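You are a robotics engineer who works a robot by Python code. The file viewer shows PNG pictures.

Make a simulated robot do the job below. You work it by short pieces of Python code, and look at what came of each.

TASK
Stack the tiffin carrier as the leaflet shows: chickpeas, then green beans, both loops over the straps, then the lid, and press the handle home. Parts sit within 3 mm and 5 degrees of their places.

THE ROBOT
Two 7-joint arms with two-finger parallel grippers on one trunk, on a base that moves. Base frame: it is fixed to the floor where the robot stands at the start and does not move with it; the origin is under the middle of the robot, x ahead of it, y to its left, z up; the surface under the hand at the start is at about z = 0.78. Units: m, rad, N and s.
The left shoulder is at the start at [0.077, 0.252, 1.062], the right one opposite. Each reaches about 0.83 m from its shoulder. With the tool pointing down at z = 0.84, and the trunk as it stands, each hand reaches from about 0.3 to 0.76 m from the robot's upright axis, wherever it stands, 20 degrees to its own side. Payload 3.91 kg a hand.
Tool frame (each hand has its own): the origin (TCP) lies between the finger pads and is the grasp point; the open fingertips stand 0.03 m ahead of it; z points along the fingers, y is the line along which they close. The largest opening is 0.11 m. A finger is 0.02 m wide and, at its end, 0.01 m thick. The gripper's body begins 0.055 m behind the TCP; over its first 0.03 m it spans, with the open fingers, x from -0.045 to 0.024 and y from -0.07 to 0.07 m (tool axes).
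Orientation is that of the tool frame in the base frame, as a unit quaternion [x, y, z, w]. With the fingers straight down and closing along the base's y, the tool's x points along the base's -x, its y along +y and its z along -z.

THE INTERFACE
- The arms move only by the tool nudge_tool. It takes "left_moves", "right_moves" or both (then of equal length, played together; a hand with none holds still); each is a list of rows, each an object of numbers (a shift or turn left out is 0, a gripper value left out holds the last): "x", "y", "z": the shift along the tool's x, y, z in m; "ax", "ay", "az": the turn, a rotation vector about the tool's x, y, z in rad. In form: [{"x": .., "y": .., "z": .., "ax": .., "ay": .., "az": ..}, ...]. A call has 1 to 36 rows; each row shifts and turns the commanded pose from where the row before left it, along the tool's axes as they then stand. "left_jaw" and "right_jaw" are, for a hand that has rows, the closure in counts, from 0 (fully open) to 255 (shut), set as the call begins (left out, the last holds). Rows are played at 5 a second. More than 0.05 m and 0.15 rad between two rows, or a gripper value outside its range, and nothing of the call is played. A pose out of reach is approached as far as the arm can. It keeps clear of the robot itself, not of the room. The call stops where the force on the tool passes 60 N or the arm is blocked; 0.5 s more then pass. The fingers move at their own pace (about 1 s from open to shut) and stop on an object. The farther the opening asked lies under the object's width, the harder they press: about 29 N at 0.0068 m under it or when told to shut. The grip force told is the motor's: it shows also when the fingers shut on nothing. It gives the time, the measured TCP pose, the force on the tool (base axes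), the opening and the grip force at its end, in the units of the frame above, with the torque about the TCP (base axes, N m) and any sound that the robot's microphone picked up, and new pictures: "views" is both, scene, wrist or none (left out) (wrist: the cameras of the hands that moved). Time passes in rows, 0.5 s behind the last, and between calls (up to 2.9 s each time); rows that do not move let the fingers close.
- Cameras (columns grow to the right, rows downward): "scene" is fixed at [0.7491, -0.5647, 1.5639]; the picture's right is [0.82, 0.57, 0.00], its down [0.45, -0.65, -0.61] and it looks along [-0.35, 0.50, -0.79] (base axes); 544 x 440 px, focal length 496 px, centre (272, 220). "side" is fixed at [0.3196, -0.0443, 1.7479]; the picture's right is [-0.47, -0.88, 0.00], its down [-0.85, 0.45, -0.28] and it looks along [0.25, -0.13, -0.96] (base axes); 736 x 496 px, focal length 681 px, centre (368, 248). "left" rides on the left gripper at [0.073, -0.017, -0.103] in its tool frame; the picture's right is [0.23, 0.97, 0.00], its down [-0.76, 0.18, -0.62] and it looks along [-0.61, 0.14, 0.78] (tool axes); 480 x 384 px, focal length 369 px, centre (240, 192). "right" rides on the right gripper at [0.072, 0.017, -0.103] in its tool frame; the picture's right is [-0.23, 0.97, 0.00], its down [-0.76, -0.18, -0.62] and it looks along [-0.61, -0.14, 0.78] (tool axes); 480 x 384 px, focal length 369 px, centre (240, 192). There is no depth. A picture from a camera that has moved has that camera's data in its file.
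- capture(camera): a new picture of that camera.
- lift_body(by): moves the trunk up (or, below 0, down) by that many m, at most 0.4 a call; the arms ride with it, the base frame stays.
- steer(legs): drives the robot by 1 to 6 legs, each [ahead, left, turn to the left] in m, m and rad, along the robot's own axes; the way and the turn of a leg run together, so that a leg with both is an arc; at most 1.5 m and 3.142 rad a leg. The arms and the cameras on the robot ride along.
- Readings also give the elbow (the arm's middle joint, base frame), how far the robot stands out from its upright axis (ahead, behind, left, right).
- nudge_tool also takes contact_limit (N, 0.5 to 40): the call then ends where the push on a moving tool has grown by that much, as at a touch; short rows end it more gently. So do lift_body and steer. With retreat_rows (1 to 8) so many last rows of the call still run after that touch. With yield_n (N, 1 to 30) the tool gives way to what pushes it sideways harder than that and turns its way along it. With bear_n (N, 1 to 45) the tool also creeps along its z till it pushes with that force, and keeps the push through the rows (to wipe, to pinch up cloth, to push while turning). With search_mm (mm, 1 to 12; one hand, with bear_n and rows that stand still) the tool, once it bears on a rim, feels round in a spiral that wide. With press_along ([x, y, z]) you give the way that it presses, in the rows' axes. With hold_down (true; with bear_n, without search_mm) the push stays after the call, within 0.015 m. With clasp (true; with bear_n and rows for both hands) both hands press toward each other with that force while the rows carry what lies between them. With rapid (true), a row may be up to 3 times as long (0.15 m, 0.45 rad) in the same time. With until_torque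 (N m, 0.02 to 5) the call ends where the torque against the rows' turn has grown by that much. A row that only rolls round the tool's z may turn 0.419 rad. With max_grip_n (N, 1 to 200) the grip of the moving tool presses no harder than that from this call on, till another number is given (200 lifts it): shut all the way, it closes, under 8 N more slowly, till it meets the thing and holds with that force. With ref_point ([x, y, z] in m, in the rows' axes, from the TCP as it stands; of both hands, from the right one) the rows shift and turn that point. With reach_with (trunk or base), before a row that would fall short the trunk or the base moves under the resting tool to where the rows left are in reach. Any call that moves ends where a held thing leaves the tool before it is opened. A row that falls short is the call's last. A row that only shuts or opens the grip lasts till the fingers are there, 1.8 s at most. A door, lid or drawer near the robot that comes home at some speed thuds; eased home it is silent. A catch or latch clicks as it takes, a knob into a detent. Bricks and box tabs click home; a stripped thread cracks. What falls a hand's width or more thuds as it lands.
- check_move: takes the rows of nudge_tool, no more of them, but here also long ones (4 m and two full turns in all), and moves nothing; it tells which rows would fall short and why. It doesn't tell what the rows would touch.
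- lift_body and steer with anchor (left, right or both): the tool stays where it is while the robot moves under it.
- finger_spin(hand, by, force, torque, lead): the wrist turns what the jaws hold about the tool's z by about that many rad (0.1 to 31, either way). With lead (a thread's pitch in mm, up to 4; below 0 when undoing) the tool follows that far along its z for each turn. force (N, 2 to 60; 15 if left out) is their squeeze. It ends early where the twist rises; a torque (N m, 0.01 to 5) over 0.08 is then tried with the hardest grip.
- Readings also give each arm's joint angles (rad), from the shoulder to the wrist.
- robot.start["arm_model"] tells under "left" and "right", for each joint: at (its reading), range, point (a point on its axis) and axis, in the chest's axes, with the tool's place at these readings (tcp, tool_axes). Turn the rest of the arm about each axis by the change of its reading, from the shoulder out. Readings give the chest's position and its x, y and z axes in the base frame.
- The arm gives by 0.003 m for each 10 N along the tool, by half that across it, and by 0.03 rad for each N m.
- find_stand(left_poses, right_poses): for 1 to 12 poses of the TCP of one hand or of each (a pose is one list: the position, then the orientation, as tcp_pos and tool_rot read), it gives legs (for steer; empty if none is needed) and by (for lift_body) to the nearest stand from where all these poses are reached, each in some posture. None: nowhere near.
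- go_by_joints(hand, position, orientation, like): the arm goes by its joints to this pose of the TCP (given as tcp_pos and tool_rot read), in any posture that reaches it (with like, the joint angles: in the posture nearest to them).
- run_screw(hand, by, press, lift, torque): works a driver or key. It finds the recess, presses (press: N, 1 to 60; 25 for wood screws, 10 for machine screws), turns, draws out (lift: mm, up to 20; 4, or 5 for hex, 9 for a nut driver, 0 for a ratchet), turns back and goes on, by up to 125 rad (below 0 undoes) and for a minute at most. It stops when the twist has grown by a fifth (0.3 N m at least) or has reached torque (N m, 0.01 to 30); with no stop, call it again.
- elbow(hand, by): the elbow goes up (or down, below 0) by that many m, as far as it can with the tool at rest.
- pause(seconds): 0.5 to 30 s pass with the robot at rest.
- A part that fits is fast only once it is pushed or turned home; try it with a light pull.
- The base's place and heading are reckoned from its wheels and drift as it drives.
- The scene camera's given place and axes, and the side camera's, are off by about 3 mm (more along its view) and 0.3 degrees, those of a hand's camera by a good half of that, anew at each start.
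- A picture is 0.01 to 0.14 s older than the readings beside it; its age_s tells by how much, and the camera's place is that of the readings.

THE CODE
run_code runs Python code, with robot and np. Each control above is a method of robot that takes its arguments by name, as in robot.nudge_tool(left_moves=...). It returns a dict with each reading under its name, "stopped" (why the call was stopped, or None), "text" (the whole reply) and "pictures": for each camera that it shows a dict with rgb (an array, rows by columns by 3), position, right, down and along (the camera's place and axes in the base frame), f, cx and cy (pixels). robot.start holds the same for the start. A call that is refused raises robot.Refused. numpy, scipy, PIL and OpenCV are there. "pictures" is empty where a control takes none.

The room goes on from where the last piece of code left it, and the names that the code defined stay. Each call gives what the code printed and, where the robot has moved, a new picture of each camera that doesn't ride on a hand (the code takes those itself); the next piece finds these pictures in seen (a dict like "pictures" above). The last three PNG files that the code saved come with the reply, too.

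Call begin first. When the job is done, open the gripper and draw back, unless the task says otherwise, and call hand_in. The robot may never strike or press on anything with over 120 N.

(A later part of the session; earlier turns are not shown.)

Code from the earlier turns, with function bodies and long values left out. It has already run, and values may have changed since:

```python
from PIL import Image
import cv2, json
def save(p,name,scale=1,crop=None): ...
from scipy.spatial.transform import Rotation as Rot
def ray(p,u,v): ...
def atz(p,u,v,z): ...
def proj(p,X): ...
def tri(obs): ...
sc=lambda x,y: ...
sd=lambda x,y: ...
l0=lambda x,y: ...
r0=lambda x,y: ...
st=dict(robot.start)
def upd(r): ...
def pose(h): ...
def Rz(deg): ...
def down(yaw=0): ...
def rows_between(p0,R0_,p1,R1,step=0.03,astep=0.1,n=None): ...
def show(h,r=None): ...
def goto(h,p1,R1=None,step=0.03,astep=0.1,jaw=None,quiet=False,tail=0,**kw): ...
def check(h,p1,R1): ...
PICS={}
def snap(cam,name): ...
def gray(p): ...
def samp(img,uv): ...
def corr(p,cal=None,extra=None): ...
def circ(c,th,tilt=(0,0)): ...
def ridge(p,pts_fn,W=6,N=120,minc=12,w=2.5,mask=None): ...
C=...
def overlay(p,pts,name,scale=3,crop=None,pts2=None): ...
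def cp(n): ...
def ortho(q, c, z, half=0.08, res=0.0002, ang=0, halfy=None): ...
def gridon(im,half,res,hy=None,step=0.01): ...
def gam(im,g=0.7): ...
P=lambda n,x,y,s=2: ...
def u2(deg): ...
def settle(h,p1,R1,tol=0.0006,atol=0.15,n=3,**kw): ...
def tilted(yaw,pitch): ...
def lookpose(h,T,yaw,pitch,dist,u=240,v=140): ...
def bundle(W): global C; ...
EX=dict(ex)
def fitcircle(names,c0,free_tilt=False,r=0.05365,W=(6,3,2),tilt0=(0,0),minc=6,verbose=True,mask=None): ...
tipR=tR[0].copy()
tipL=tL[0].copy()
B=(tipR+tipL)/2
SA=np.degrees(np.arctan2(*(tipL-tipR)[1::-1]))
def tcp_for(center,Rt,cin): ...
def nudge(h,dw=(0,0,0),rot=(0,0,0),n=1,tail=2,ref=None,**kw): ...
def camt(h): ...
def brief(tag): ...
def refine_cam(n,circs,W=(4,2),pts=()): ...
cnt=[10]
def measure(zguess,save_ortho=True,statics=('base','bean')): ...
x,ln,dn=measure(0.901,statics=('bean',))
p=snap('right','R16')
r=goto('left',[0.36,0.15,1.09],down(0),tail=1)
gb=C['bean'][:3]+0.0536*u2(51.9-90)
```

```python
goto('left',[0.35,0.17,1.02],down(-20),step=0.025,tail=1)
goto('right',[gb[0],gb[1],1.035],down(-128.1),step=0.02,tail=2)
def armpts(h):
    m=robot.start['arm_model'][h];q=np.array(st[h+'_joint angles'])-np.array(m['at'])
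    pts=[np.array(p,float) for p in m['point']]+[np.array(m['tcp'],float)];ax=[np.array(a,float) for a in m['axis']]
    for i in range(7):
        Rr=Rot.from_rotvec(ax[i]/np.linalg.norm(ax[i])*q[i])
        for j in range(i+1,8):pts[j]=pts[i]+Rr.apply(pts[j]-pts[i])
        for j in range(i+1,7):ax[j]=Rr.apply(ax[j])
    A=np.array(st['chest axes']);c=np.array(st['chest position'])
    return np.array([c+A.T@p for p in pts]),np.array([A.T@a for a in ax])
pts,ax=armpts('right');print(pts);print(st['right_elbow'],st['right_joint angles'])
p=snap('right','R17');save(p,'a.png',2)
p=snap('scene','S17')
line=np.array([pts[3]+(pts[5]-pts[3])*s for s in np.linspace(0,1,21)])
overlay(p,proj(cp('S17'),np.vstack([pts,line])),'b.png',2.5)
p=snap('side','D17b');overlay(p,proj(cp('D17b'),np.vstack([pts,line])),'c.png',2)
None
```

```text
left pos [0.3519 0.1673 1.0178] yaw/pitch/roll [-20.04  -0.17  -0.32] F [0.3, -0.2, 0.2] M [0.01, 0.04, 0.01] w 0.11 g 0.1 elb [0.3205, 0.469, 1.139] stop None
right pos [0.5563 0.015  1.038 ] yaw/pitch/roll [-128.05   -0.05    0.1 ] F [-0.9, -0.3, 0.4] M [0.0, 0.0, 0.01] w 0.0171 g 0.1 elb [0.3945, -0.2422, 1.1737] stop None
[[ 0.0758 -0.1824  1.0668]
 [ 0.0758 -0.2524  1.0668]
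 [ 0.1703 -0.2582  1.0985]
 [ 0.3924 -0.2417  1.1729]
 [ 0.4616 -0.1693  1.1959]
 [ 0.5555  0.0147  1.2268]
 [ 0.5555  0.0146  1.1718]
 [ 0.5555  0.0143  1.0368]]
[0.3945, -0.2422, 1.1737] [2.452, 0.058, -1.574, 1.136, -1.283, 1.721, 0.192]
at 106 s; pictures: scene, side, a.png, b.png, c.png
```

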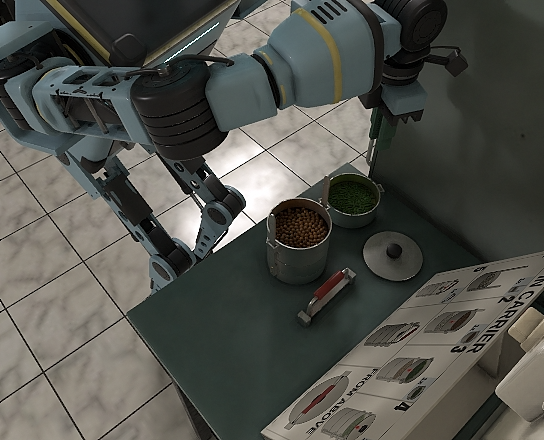

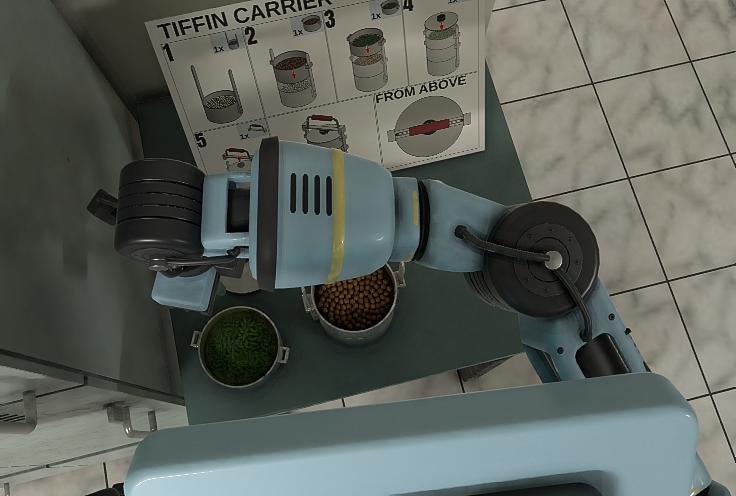

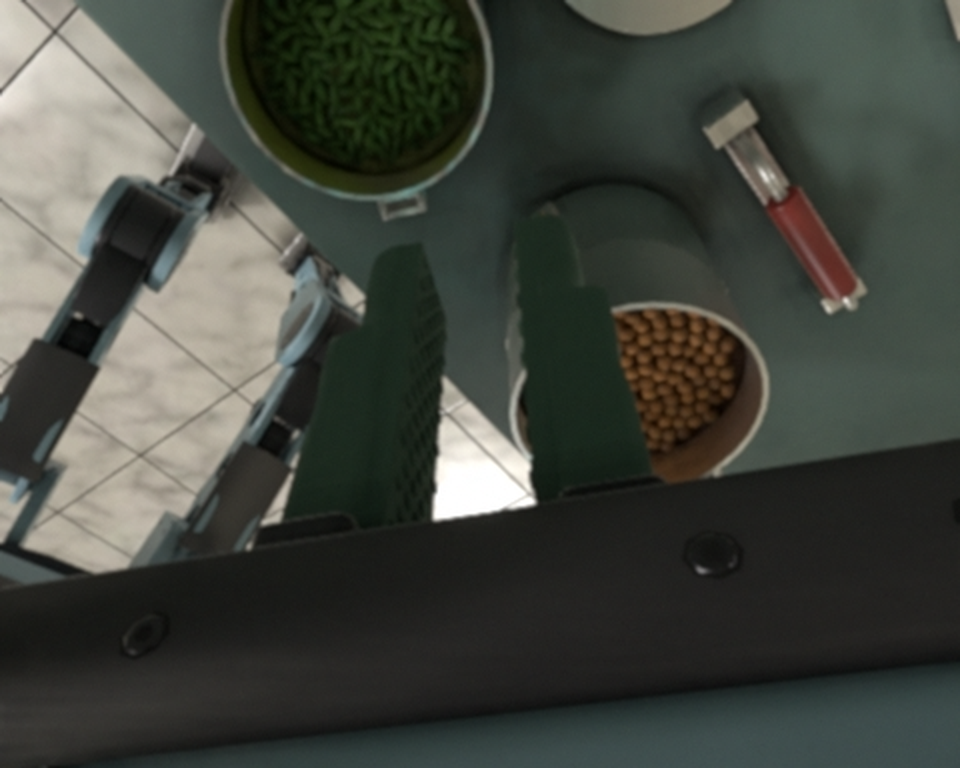

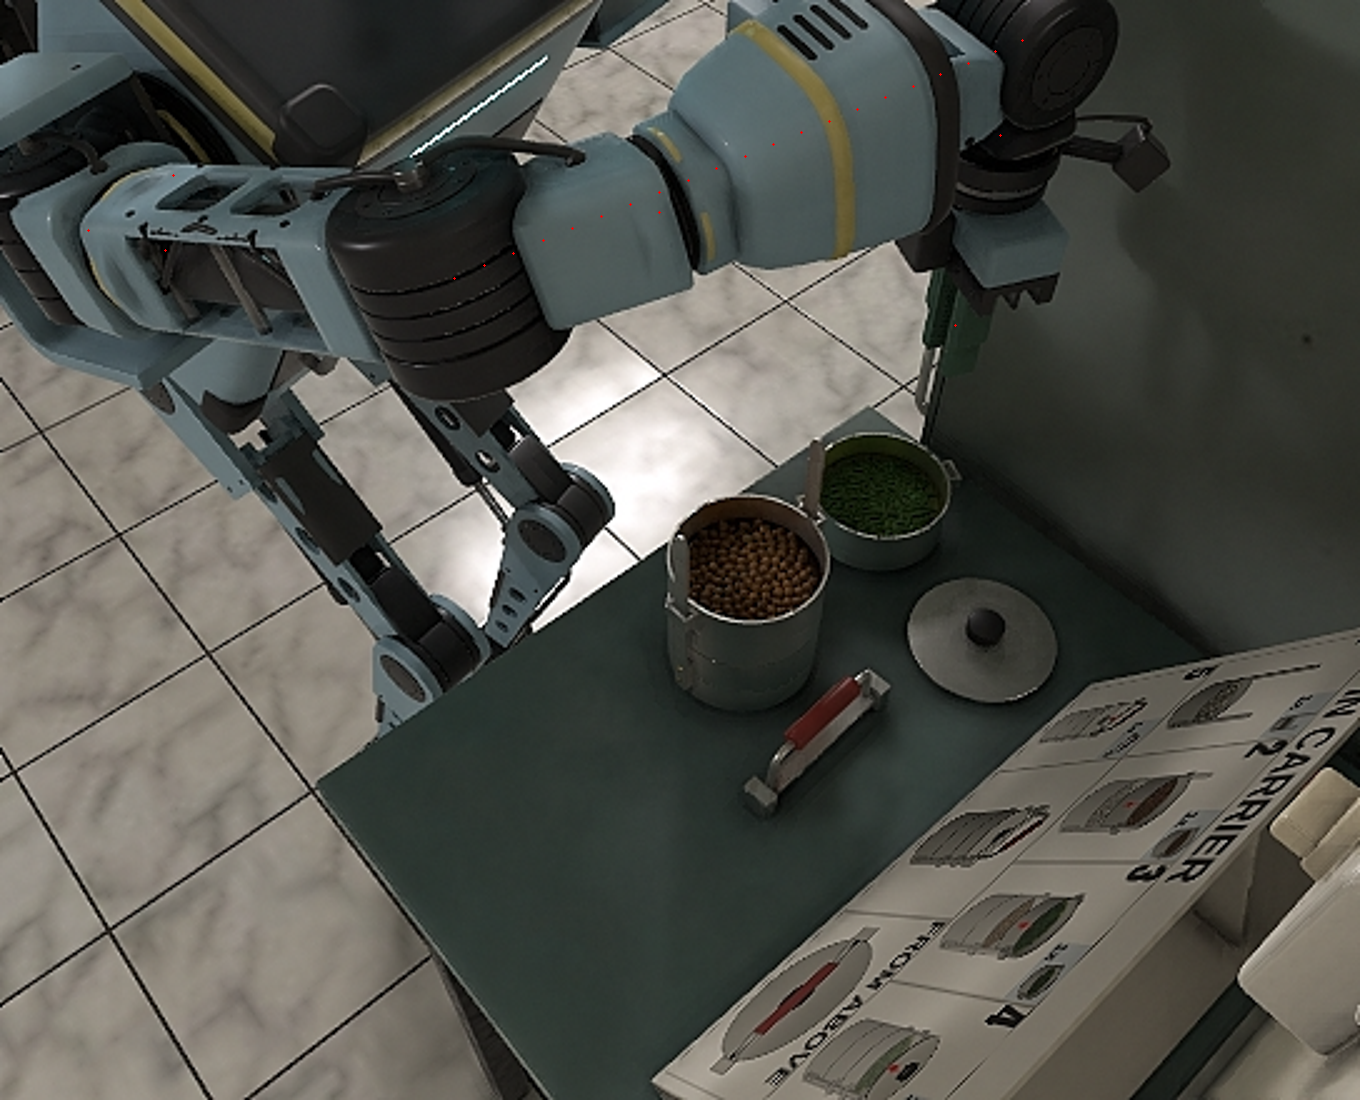

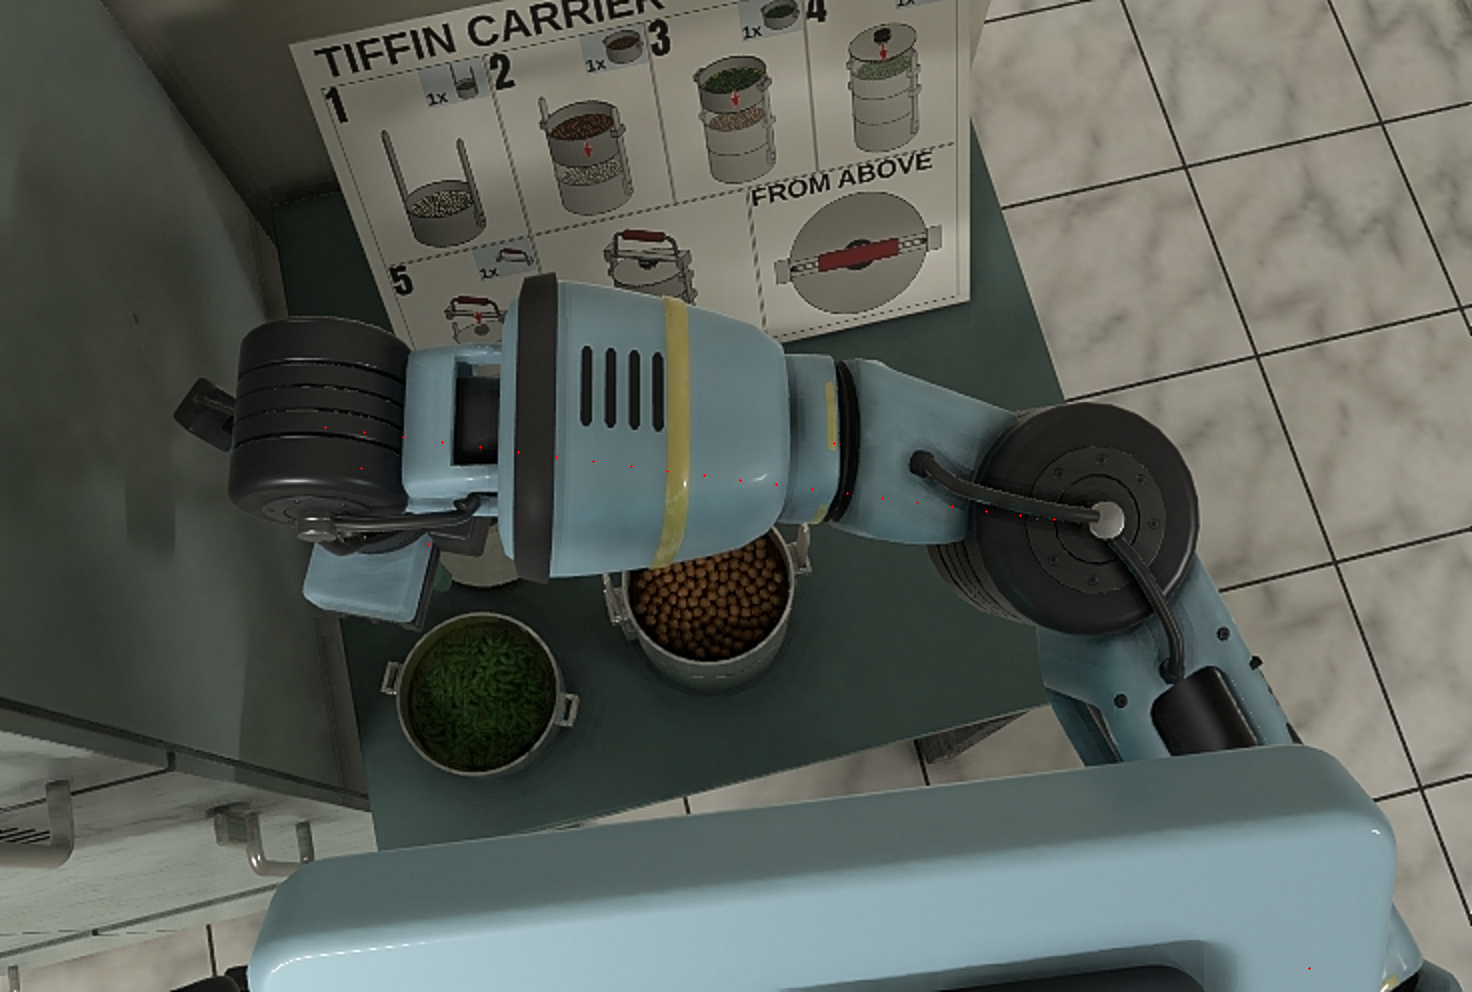

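```python
def clear(h='right'):
    pts,ax=armpts(h);out=[]
    for tp in(tipL,tipR):
        a,b=pts[4],pts[5];s=np.clip((tp-a)@(b-a)/((b-a)@(b-a)),-0.5,1);out.append(np.linalg.norm(tp-(a+s*(b-a))))
    d=pts[4]-pts[5]
    print('  axis-to-tips',np.round(out,3),'slope',np.degrees(np.arcsin(d[2]/np.linalg.norm(d))).round(1),'wrist',pts[5],'j',st[h+'_joint angles'])
    return out
goto('right',[gb[0],gb[1],0.93],down(-128.1),step=0.02,tail=1);clear()
r=upd(robot.elbow(hand='right',by=0.06));show('right');clear();print(r['text'][-500:])
```

```text
right pos [0.556  0.0131 0.93  ] yaw/pitch/roll [-128.05    0.      0.  ] F [0.2, 0.0, -0.5] M [0.01, 0.01, 0.01] w 0.0171 g 0.1 elb [0.4057, -0.2565, 1.1205] stop None
  axis-to-tips [0.149 0.152] slope 1.7 wrist [0.5553 0.0131 1.1189] j [2.306, 0.103, -1.676, 1.274, -1.379, 1.541, 0.25]
right pos [0.5564 0.0127 0.9304] yaw/pitch/roll [-127.9     0.25   -0.26] F [-0.5, -0.1, -0.7] M [0.04, 0.0, -0.01] w 0.0171 g 0.1 elb [0.3892, -0.2427, 1.1782] stop None
  axis-to-tips [0.163 0.192] slope 13.6 wrist [0.5561 0.0118 1.1196] j [2.519, 0.052, -1.993, 1.274, -1.066, 1.328, 0.168]
001, -0.003]
right_force: [-0.5, -0.1, -0.7]
right_moment: [0.04, 0.0, -0.01]
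right_gripper_width: 0.0171
right_gripper_force: 0.1
right_joint angles: [2.519, 0.052, -1.993, 1.274, -1.066, 1.328, 0.168]
right_elbow: [0.3892, -0.2427, 1.1782]
trunk travel left (down, up): [-0.327, 0.187]
robot x, y, heading: [-0.0031, -0.0024, -0.006]
stands out: [0.641, 0.311, 0.538, 0.32]
chest position: [0.0592, 0.0003, 1.0743]
chest axes: [[0.8465, 0.0, -0.5325], [0.0, 1.0, 0.0001], [0.5325, -0.0001, 0.8465]]
at 108 s; pictures: scene, side
```

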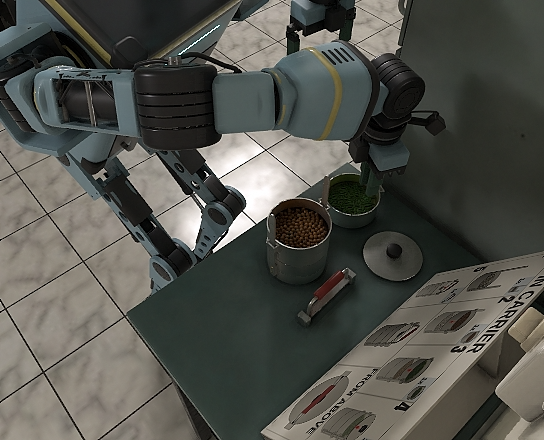

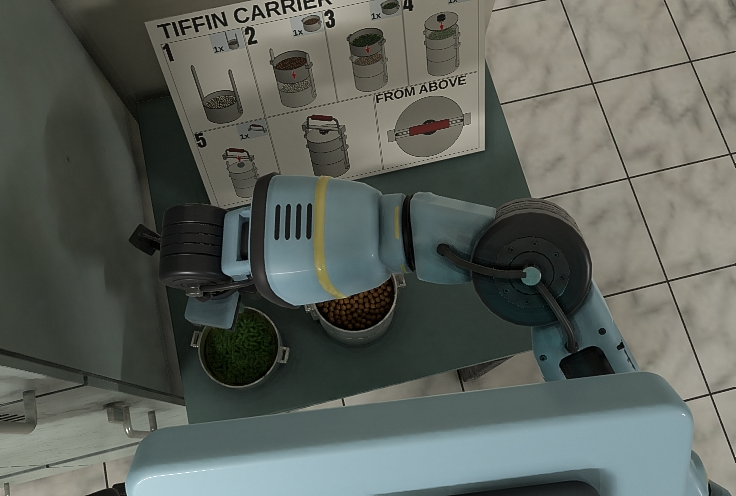

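```python
r=upd(robot.elbow(hand='right',by=0.04));show('right');clear()
goto('right',[gb[0],gb[1],0.90],down(-128.1),step=0.01,tail=1);o=clear()
if min(o)>0.125:
    goto('right',[gb[0],gb[1],0.872],down(-128.1),step=0.007,tail=2);clear()
p=snap('right','R18');save(gam(p['rgb']),'a.png',2)
x,o=fitcircle(['R18'],C['bean'],False)
t,Rr=pose('right');print('in tool',Rr.inv().apply(x[:3]-t))
p=snap('left','L40');save(gam(p['rgb']),'b.png',2)
```

```text
right pos [0.556  0.0127 0.9298] yaw/pitch/roll [-127.9     0.2    -0.16] F [0.0, -0.4, -0.4] M [0.0, -0.05, 0.03] w 0.0171 g 0.0 elb [0.3711, -0.213, 1.2159] stop None
  axis-to-tips [0.168 0.217] slope 22.6 wrist [0.556  0.012  1.1189] j [2.665, -0.04, -2.248, 1.276, -0.787, 1.175, 0.049]
right pos [0.5578 0.0123 0.9009] yaw/pitch/roll [-128.05    0.      0.  ] F [0.8, 0.1, 0.7] M [0.0, 0.0, -0.01] w 0.0171 g 0.0 elb [0.383, -0.2217, 1.1921] stop None
  axis-to-tips [0.142 0.191] slope 23.1 wrist [0.5572 0.0138 1.089 ] j [2.581, -0.023, -2.203, 1.278, -0.902, 1.169, 0.103]
right pos [0.5584 0.0115 0.8705] yaw/pitch/roll [-128.05    0.      0.  ] F [0.3, 0.2, 0.1] M [0.0, -0.01, -0.02] w 0.0171 g 0.1 elb [0.3939, -0.2264, 1.1714] stop None
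  axis-to-tips [0.116 0.165] slope 24.1 wrist [0.5576 0.0111 1.0603] j [2.512, -0.009, -2.18, 1.285, -0.986, 1.15, 0.136]
fit [0.5157 0.0451 0.8286] tilt deg [-0.  0.] [('R18', 104)] med 0.19
in tool [ 0.0001 -0.0543  0.0419]
at 112 s; pictures: scene, side, a.png, b.png
```

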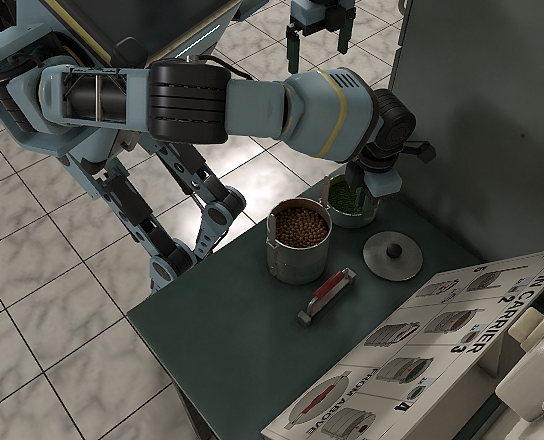

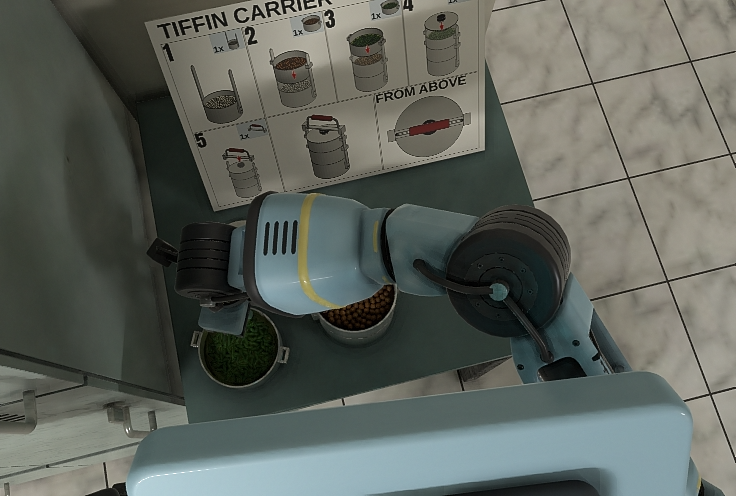

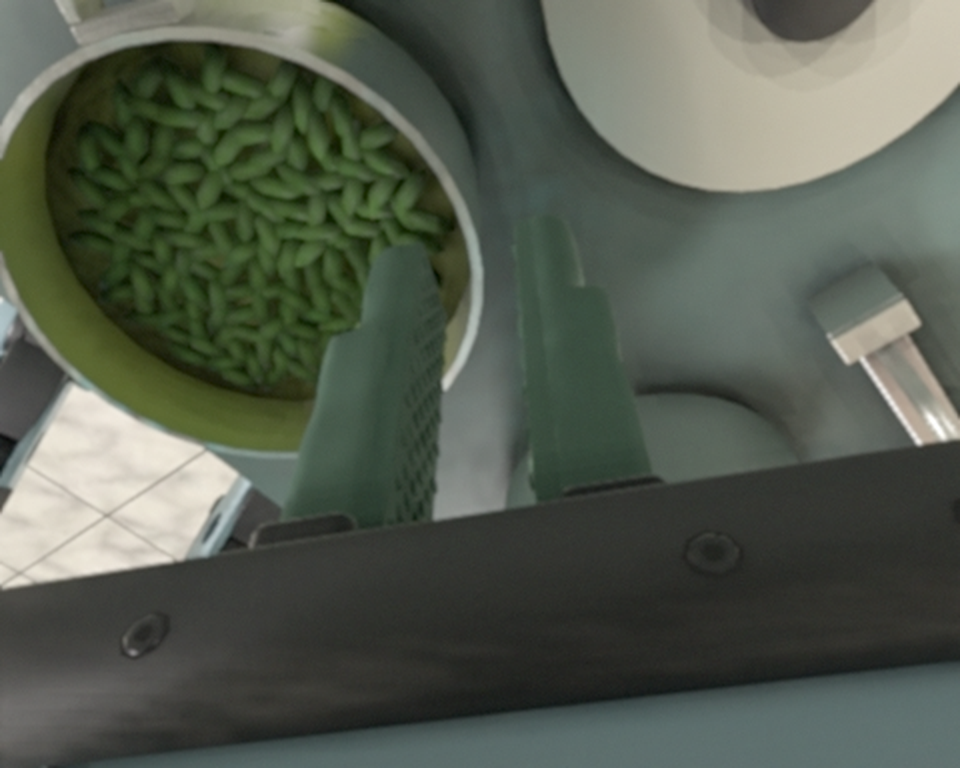

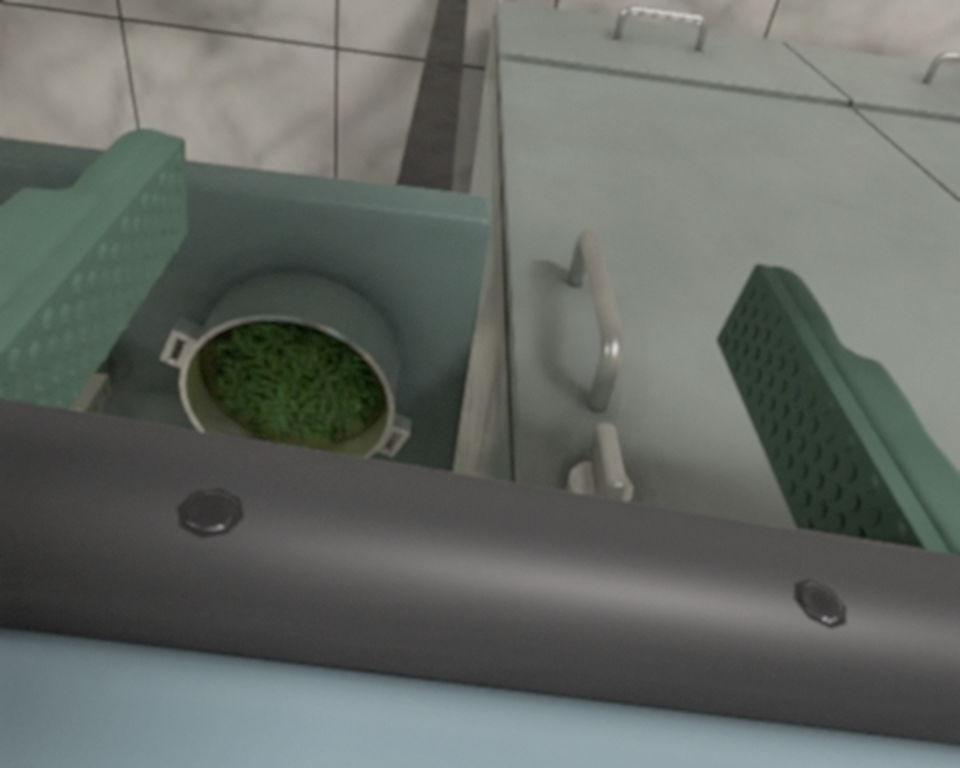

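```python
r=upd(robot.elbow(hand='right',by=0.025));show('right');clear()
t,Rr=pose('right')
tg=np.array([gb[0]+0.0005,gb[1],0.8435])
goto('right',tg,down(-128.1),step=0.004,contact_limit=3,tail=2);clear()
p=snap('right','R19');save(gam(p['rgb']),'a.png',2)
x,o=fitcircle(['R19'],C['bean'],False)
t,Rr=pose('right');print('in tool',Rr.inv().apply(x[:3]-t),camt('right'))
```

```text
right pos [0.5583 0.0118 0.8703] yaw/pitch/roll [-128.05    0.      0.  ] F [0.4, -0.3, 0.6] M [-0.01, 0.0, 0.03] w 0.0171 g 0.1 elb [0.3824, -0.2076, 1.1904] stop None
  axis-to-tips [0.118 0.177] slope 28.7 wrist [0.5587 0.0112 1.059 ] j [2.587, -0.068, -2.311, 1.285, -0.826, 1.072, 0.066]
right pos [0.5574 0.0106 0.8422] yaw/pitch/roll [-128.41   -0.05    0.1 ] F [1.2, 0.1, -0.2] M [-0.06, -0.04, -0.04] w 0.0171 g 0.1 elb [0.3926, -0.2152, 1.1626] stop None
  axis-to-tips [0.094 0.152] slope 28.5 wrist [0.5567 0.0112 1.0327] j [2.492, -0.037, -2.251, 1.288, -0.96, 1.073, 0.136]
fit [0.5149 0.0458 0.8286] tilt deg [-0.  0.] [('R19', 64)] med 0.18
in tool [ 0.0012 -0.0552  0.0135] (array([0.5565, 0.0105, 0.8428]), array([-128.41,    0.06,    0.04]))
at 114 s; pictures: scene, side, a.png
```

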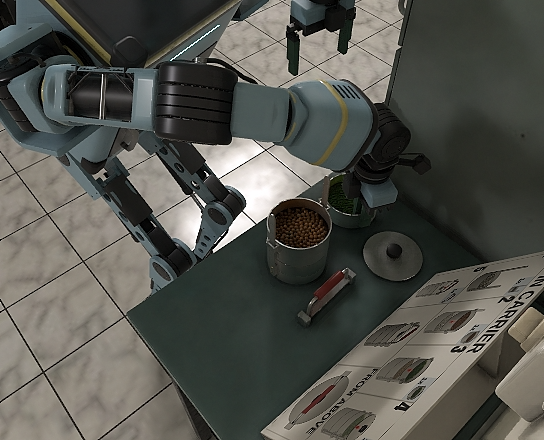

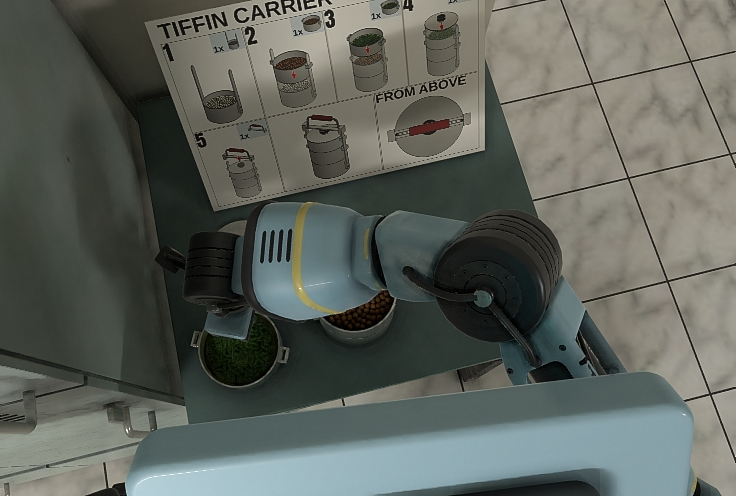

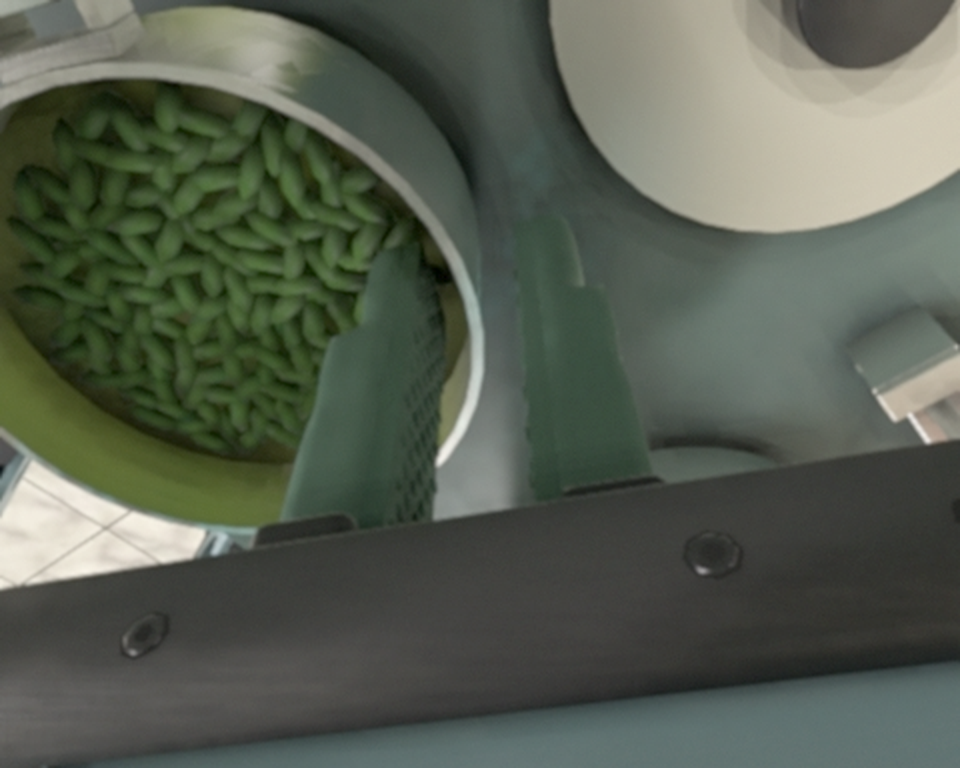

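```python
upd(robot.nudge_tool(right_moves=[{'y':-0.0015,'x':0.001},{'x':0},{'x':0}],contact_limit=3));show('right')
upd(robot.nudge_tool(right_moves=[{'x':0}]*3,right_jaw=240));show('right')
upd(robot.nudge_tool(right_moves=[{'x':0}]*5,right_jaw=255));show('right')
p=snap('right','R20');save(gam(p['rgb']),'a.png',2)
t,Rr=pose('right');cin2=Rr.inv().apply(C['bean'][:3]-t);print(cin2)
nudge('right',(0,0,0.02),n=6,tail=4);show('right');clear()
p=snap('right','R21');save(gam(p['rgb']),'b.png',2)
```

```text
right pos [0.5557 0.0122 0.8434] yaw/pitch/roll [-128.41   -0.05    0.1 ] F [0.3, -0.2, 0.4] M [0.02, 0.0, 0.03] w 0.0171 g 0.0 elb [0.3933, -0.2175, 1.1633] stop None
right pos [0.5572 0.0126 0.8443] yaw/pitch/roll [-128.41   -0.05    0.1 ] F [0.6, 0.4, 0.4] M [0.02, 0.0, 0.04] w 0.0063 g 0.0 elb [0.3935, -0.217, 1.1654] stop None
right pos [0.5572 0.0127 0.8443] yaw/pitch/roll [-128.56   -0.05    0.1 ] F [-0.3, 1.0, 0.7] M [0.01, 0.0, 0.0] w 0.0029 g 28.8 elb [0.3935, -0.217, 1.1654] stop None
[-0.0012 -0.0531  0.0151]
right pos [0.5572 0.0135 0.8633] yaw/pitch/roll [-128.41   -0.36   -0.05] F [0.9, 0.3, -2.7] M [-0.1, -0.11, 0.01] w 0.0029 g 28.9 elb [0.3922, -0.2191, 1.1735] stop None
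  axis-to-tips [0.113 0.167] slope 26.2 wrist [0.5577 0.0147 1.0538] j [2.52, -0.035, -2.225, 1.279, -0.941, 1.119, 0.127]
at 120 s; pictures: scene, side, a.png, b.png
```

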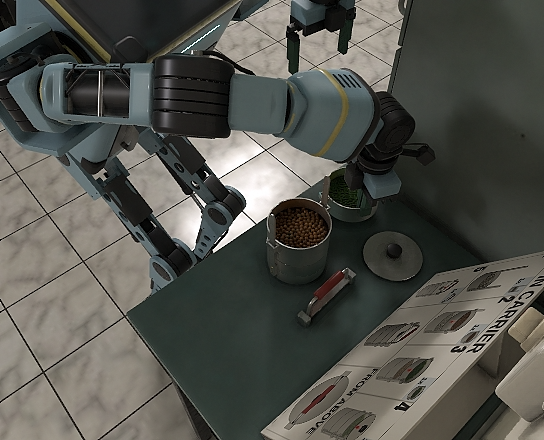

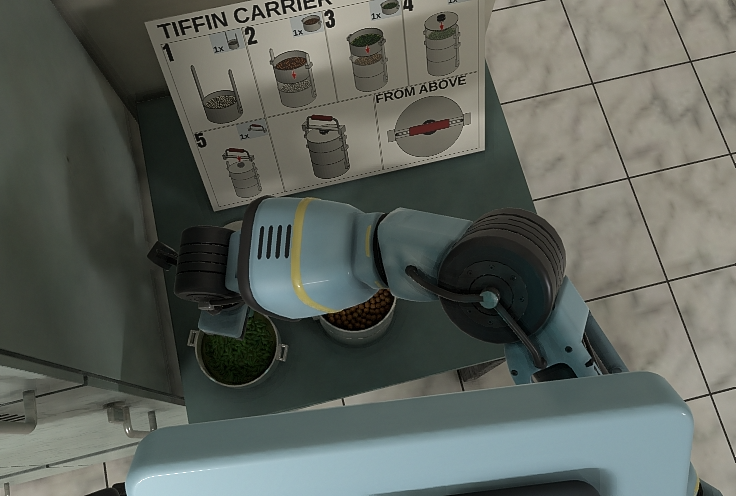

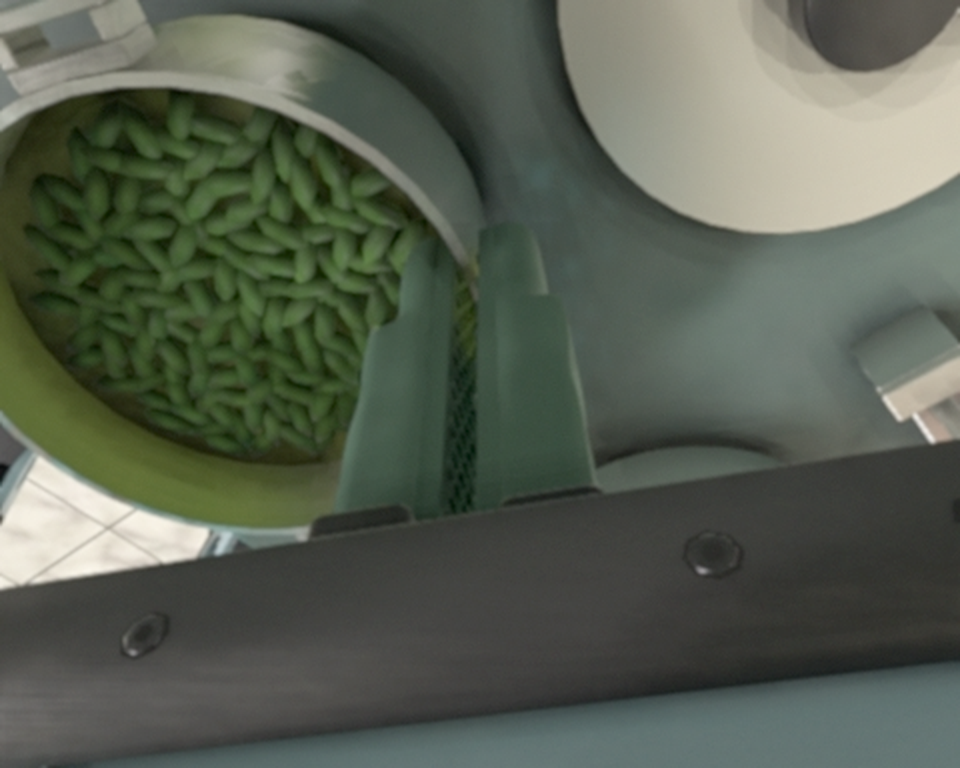

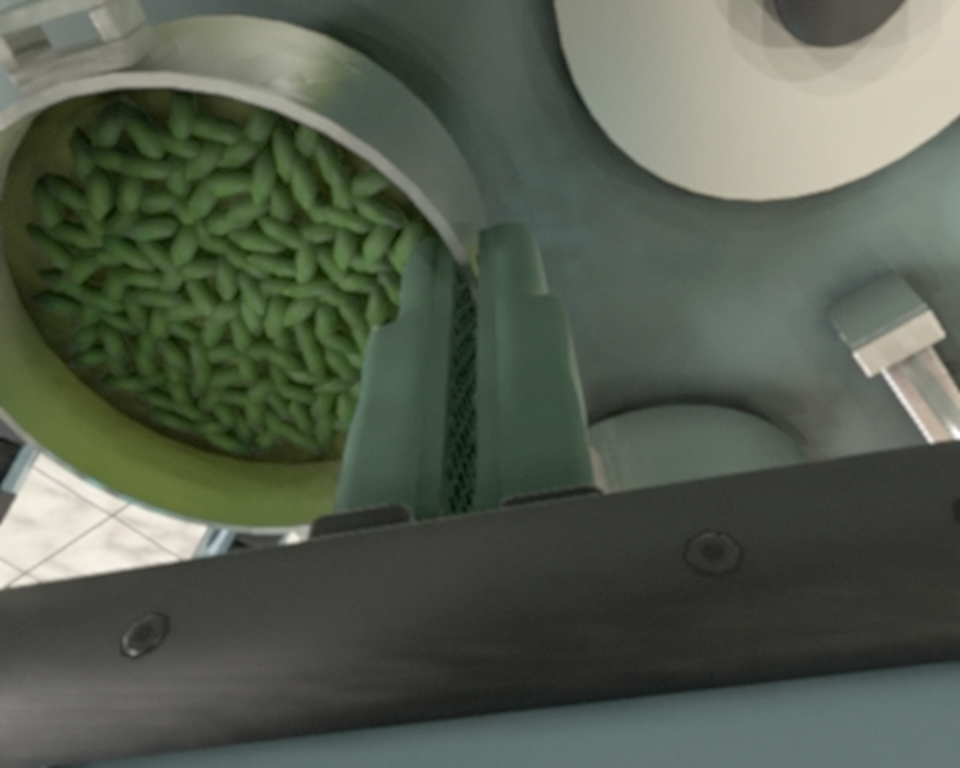

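```python
t,Rr=pose('right')
goto('right',[t[0],t[1],1.06],down(-128.4),step=0.014)
Rt=Rot.from_euler('x',0.4,degrees=True)*Rot.from_euler('y',0.3,degrees=True)*down(-103.6)
pt=tcp_for([B[0],B[1],1.045],Rt,cin2);print(pt)
goto('right',pt,Rt,step=0.012,astep=0.05,tail=2);clear()
check('left',[0.385,0.03,1.04],tilted(-35,10))
check('left',[0.385,-0.02,1.07],tilted(-35,12))
```

```text
right pos [0.5575 0.0128 1.0613] yaw/pitch/roll [-128.3     0.16    0.2 ] F [0.2, 0.9, -2.8] M [-0.12, -0.14, -0.01] w 0.0029 g 28.9 elb [0.36, -0.2226, 1.2431] stop None
[ 0.5478 -0.1326  1.0598]
right pos [ 0.5465 -0.134   1.0579] yaw/pitch/roll [-103.81    0.26   -0.52] F [0.3, -0.2, -2.8] M [-0.08, -0.1, -0.02] w 0.0029 g 29.2 elb [0.3482, -0.3666, 1.2287] stop None
  axis-to-tips [0.287 0.275] slope -1.1 wrist [ 0.5484 -0.1338  1.2484] j [2.705, 0.435, -1.883, 1.449, -1.044, 1.592, -0.391]
every row is in reach
every row is in reach
at 126 s; pictures: scene, side
```

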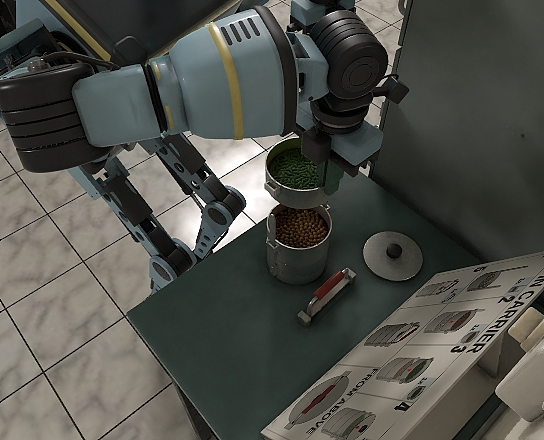

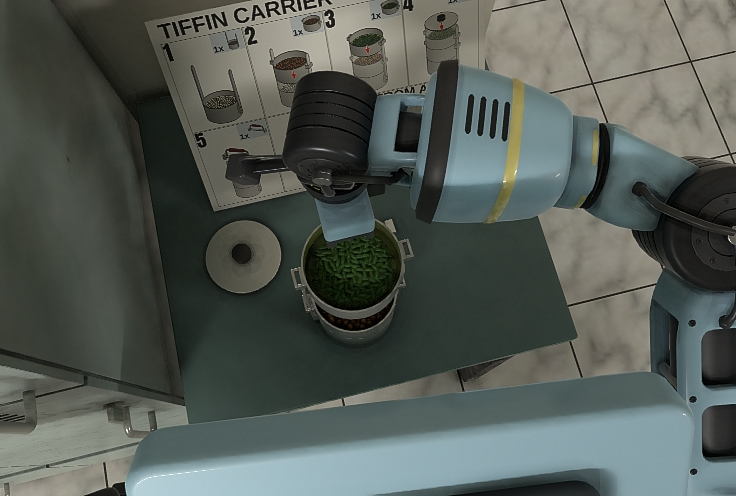

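```python
goto('left',[0.385,0.03,1.04],tilted(-33,10),step=0.025)
goto('left',[0.383,-0.03,1.08],tilted(-32,13),step=0.02,tail=4)
p=snap('left','LB');save(gam(p['rgb']),'a.png',2.5)
refine_cam('LB',[C['chick2']])
overlay(dict(rgb=gam(p['rgb'])),proj(cp('LB'),np.vstack([tipL,tipR,circ(C['chick2'],np.linspace(0,6.28,40))])),'a.png',4,(60,0,330,240))
p=snap('side','DB');p=snap('scene','SB')
x,o=fitcircle(['DB','SB'],[B[0],B[1],1.043],True,W=(5,3,2))
print('   along %.1f across %.1f  z %.4f'%(1e3*(x[:3]-B)@u2(SA),1e3*(x[:3]-B)@u2(SA+90),x[2]))
```

```text
left pos [0.3842 0.0311 1.0419] yaw/pitch/roll [-33.15  -9.7    0.38] F [-0.8, 0.0, -0.7] M [0.01, 0.03, -0.01] w 0.11 g 0.1 elb [0.3814, 0.3472, 1.1636] stop None
left pos [ 0.3813 -0.0297  1.077 ] yaw/pitch/roll [-31.49 -12.89  -0.43] F [-0.1, -0.2, 0.5] M [-0.03, 0.01, 0.0] w 0.11 g 0.0 elb [0.3844, 0.2908, 1.1824] stop None
LB extra [-0.0011  0.0017  0.0002 -0.0002 -0.0003 -0.    ] [169] 0.09
fit [ 0.494  -0.1215  1.0427] tilt deg [-0.42  0.76] [('DB', 122), ('SB', 64)] med 0.1
   along -0.7 across 1.7  z 1.0427
at 130 s; pictures: scene, side, a.png
```

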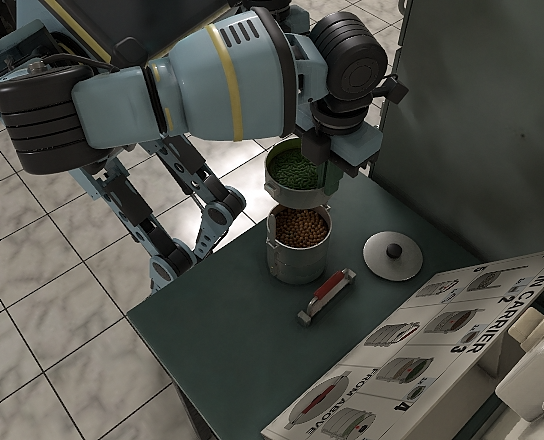

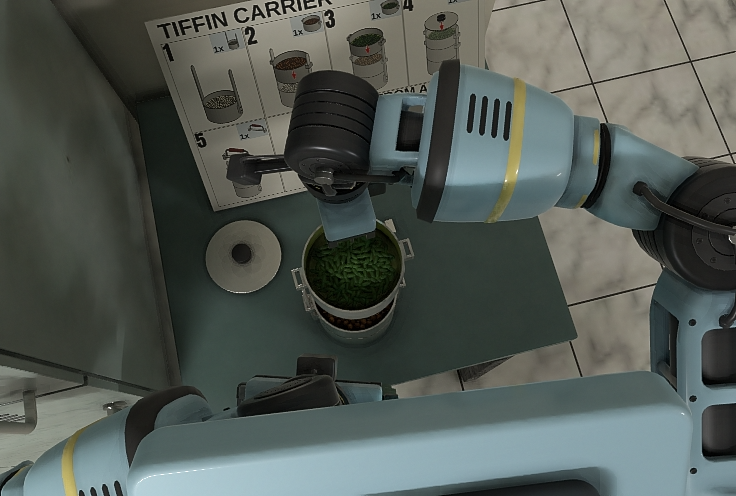

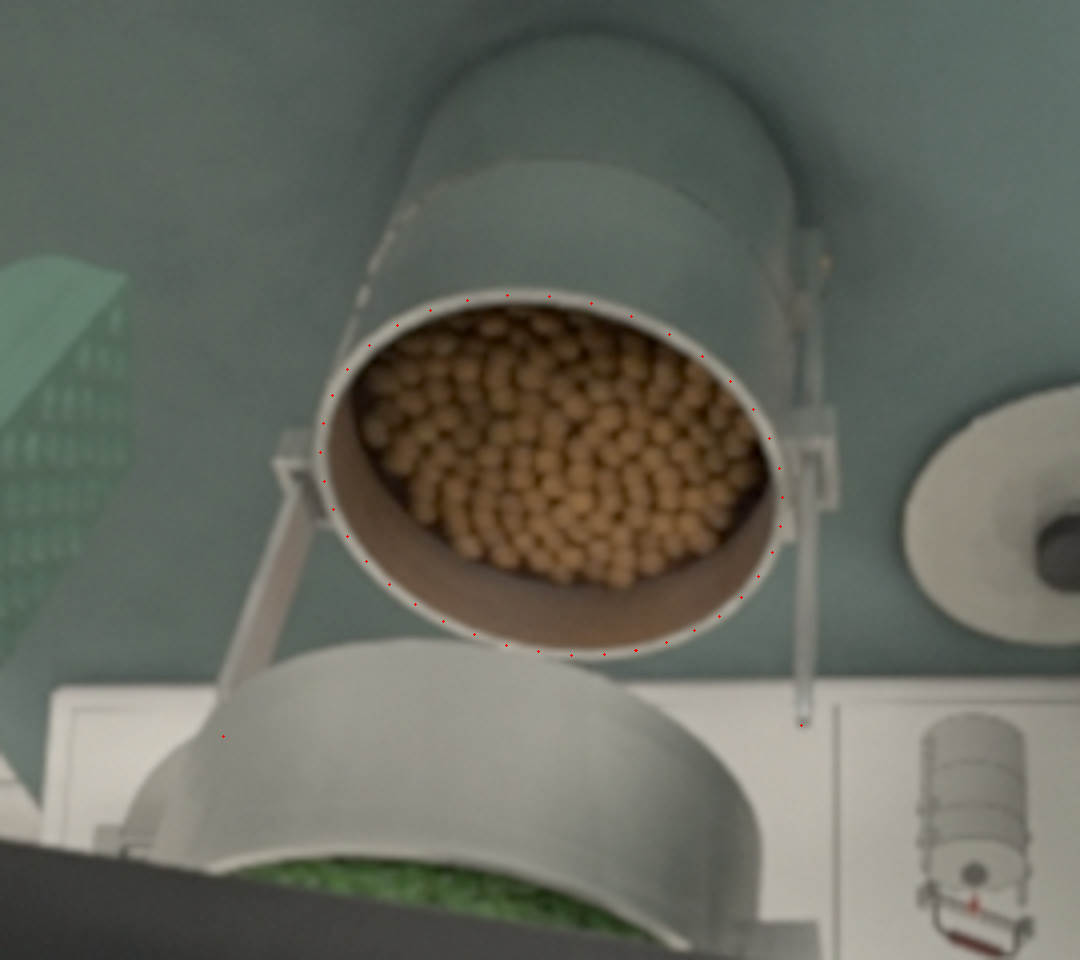

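```python
REF='LB'
def snapL(name,box=(300,90,360,185)):
    p=snap('left',name);r0=PICS[REF]
    for k in('position','right','down','along'):p[k]=r0[k]
    a=gray(r0)[box[1]:box[3],box[0]:box[2]];b=gray(p)[box[1]:box[3],box[0]:box[2]]
    nz=lambda z:((z-z.mean())/z.std()).astype(np.float32)
    M=np.eye(2,3,dtype=np.float32)
    try: cc,M=cv2.findTransformECC(nz(a),nz(b),M,cv2.MOTION_TRANSLATION)
    except Exception as ex_: cc=0
    sh=M[:,2];e=EX[REF].copy();e[3]+=sh[1]/p['f'];e[4]-=sh[0]/p['f'];EX[name]=e
    if np.abs(sh).max()>0.3 or cc<0.95:print('   left picture shift',sh,round(cc,3))
    return p
def measure2(zguess):
    cnt[0]+=1;k=cnt[0]+100;ln,dn='L%d'%k,'D%d'%k
    snapL(ln);snap('side',dn)
    x,o=fitcircle([ln,dn],[B[0],B[1],zguess],True,W=(5,3,2))
    print('   along %.1f across %.1f  z %.4f'%(1e3*(x[:3]-B)@u2(SA),1e3*(x[:3]-B)@u2(SA+90),x[2]))
    return x,ln,dn
e=(x[:3]-B);e[2]=0
nudge('right',-e+[0,0,-0.008],rot=(-0.3,-0.2,0),ref=cin2,n=3,contact_limit=2.5);show('right')
x,o=fitcircle([snap('side','Dt') and 'Dt',snap('scene','St') and 'St'],[B[0],B[1],1.035],True,W=(5,3,2))
e=(x[:3]-B);e[2]=0;print(e)
nudge('right',-0.6*e+[0,0,0.992-x[2]],n=10,contact_limit=2.5);show('right')
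x,ln,dn=measure2(pose('right')[0][2]-0.015)
ims=[gridon(gam(ortho(cp(n),B,x[2]-0.004,0.08,0.00015,SA,0.02)),0.08,0.00015,0.02) for n in[ln,dn]]
Image.fromarray(np.vstack(ims)).save('a.png')
save(gam(PICS[ln]['rgb']),'b.png',4,(60,20,330,260))
```

```text
right pos [ 0.5481 -0.1341  1.0482] yaw/pitch/roll [-103.4     0.23   -0.11] F [-0.5, 0.3, -2.3] M [-0.04, -0.14, -0.02] w 0.0029 g 29.4 elb [0.3475, -0.3669, 1.2249] stop None
fit [ 0.4956 -0.1217  1.034 ] tilt deg [0.17 0.48] [('Dt', 119), ('St', 72)] med 0.1
[-0.0002 -0.0005  0.    ]
right pos [ 0.5482 -0.1334  1.0093] yaw/pitch/roll [-103.4     0.23   -0.11] F [0.3, -0.2, -2.2] M [0.02, -0.14, 0.04] w 0.0029 g 28.7 elb [0.3561, -0.372, 1.2073] stop None
fit [ 0.4958 -0.1211  0.9942] tilt deg [0.86 0.36] [('L134', 33), ('D134', 127)] med 0.12
   along 0.1 across 0.0  z 0.9942
at 134 s; pictures: scene, side, a.png, b.png
```

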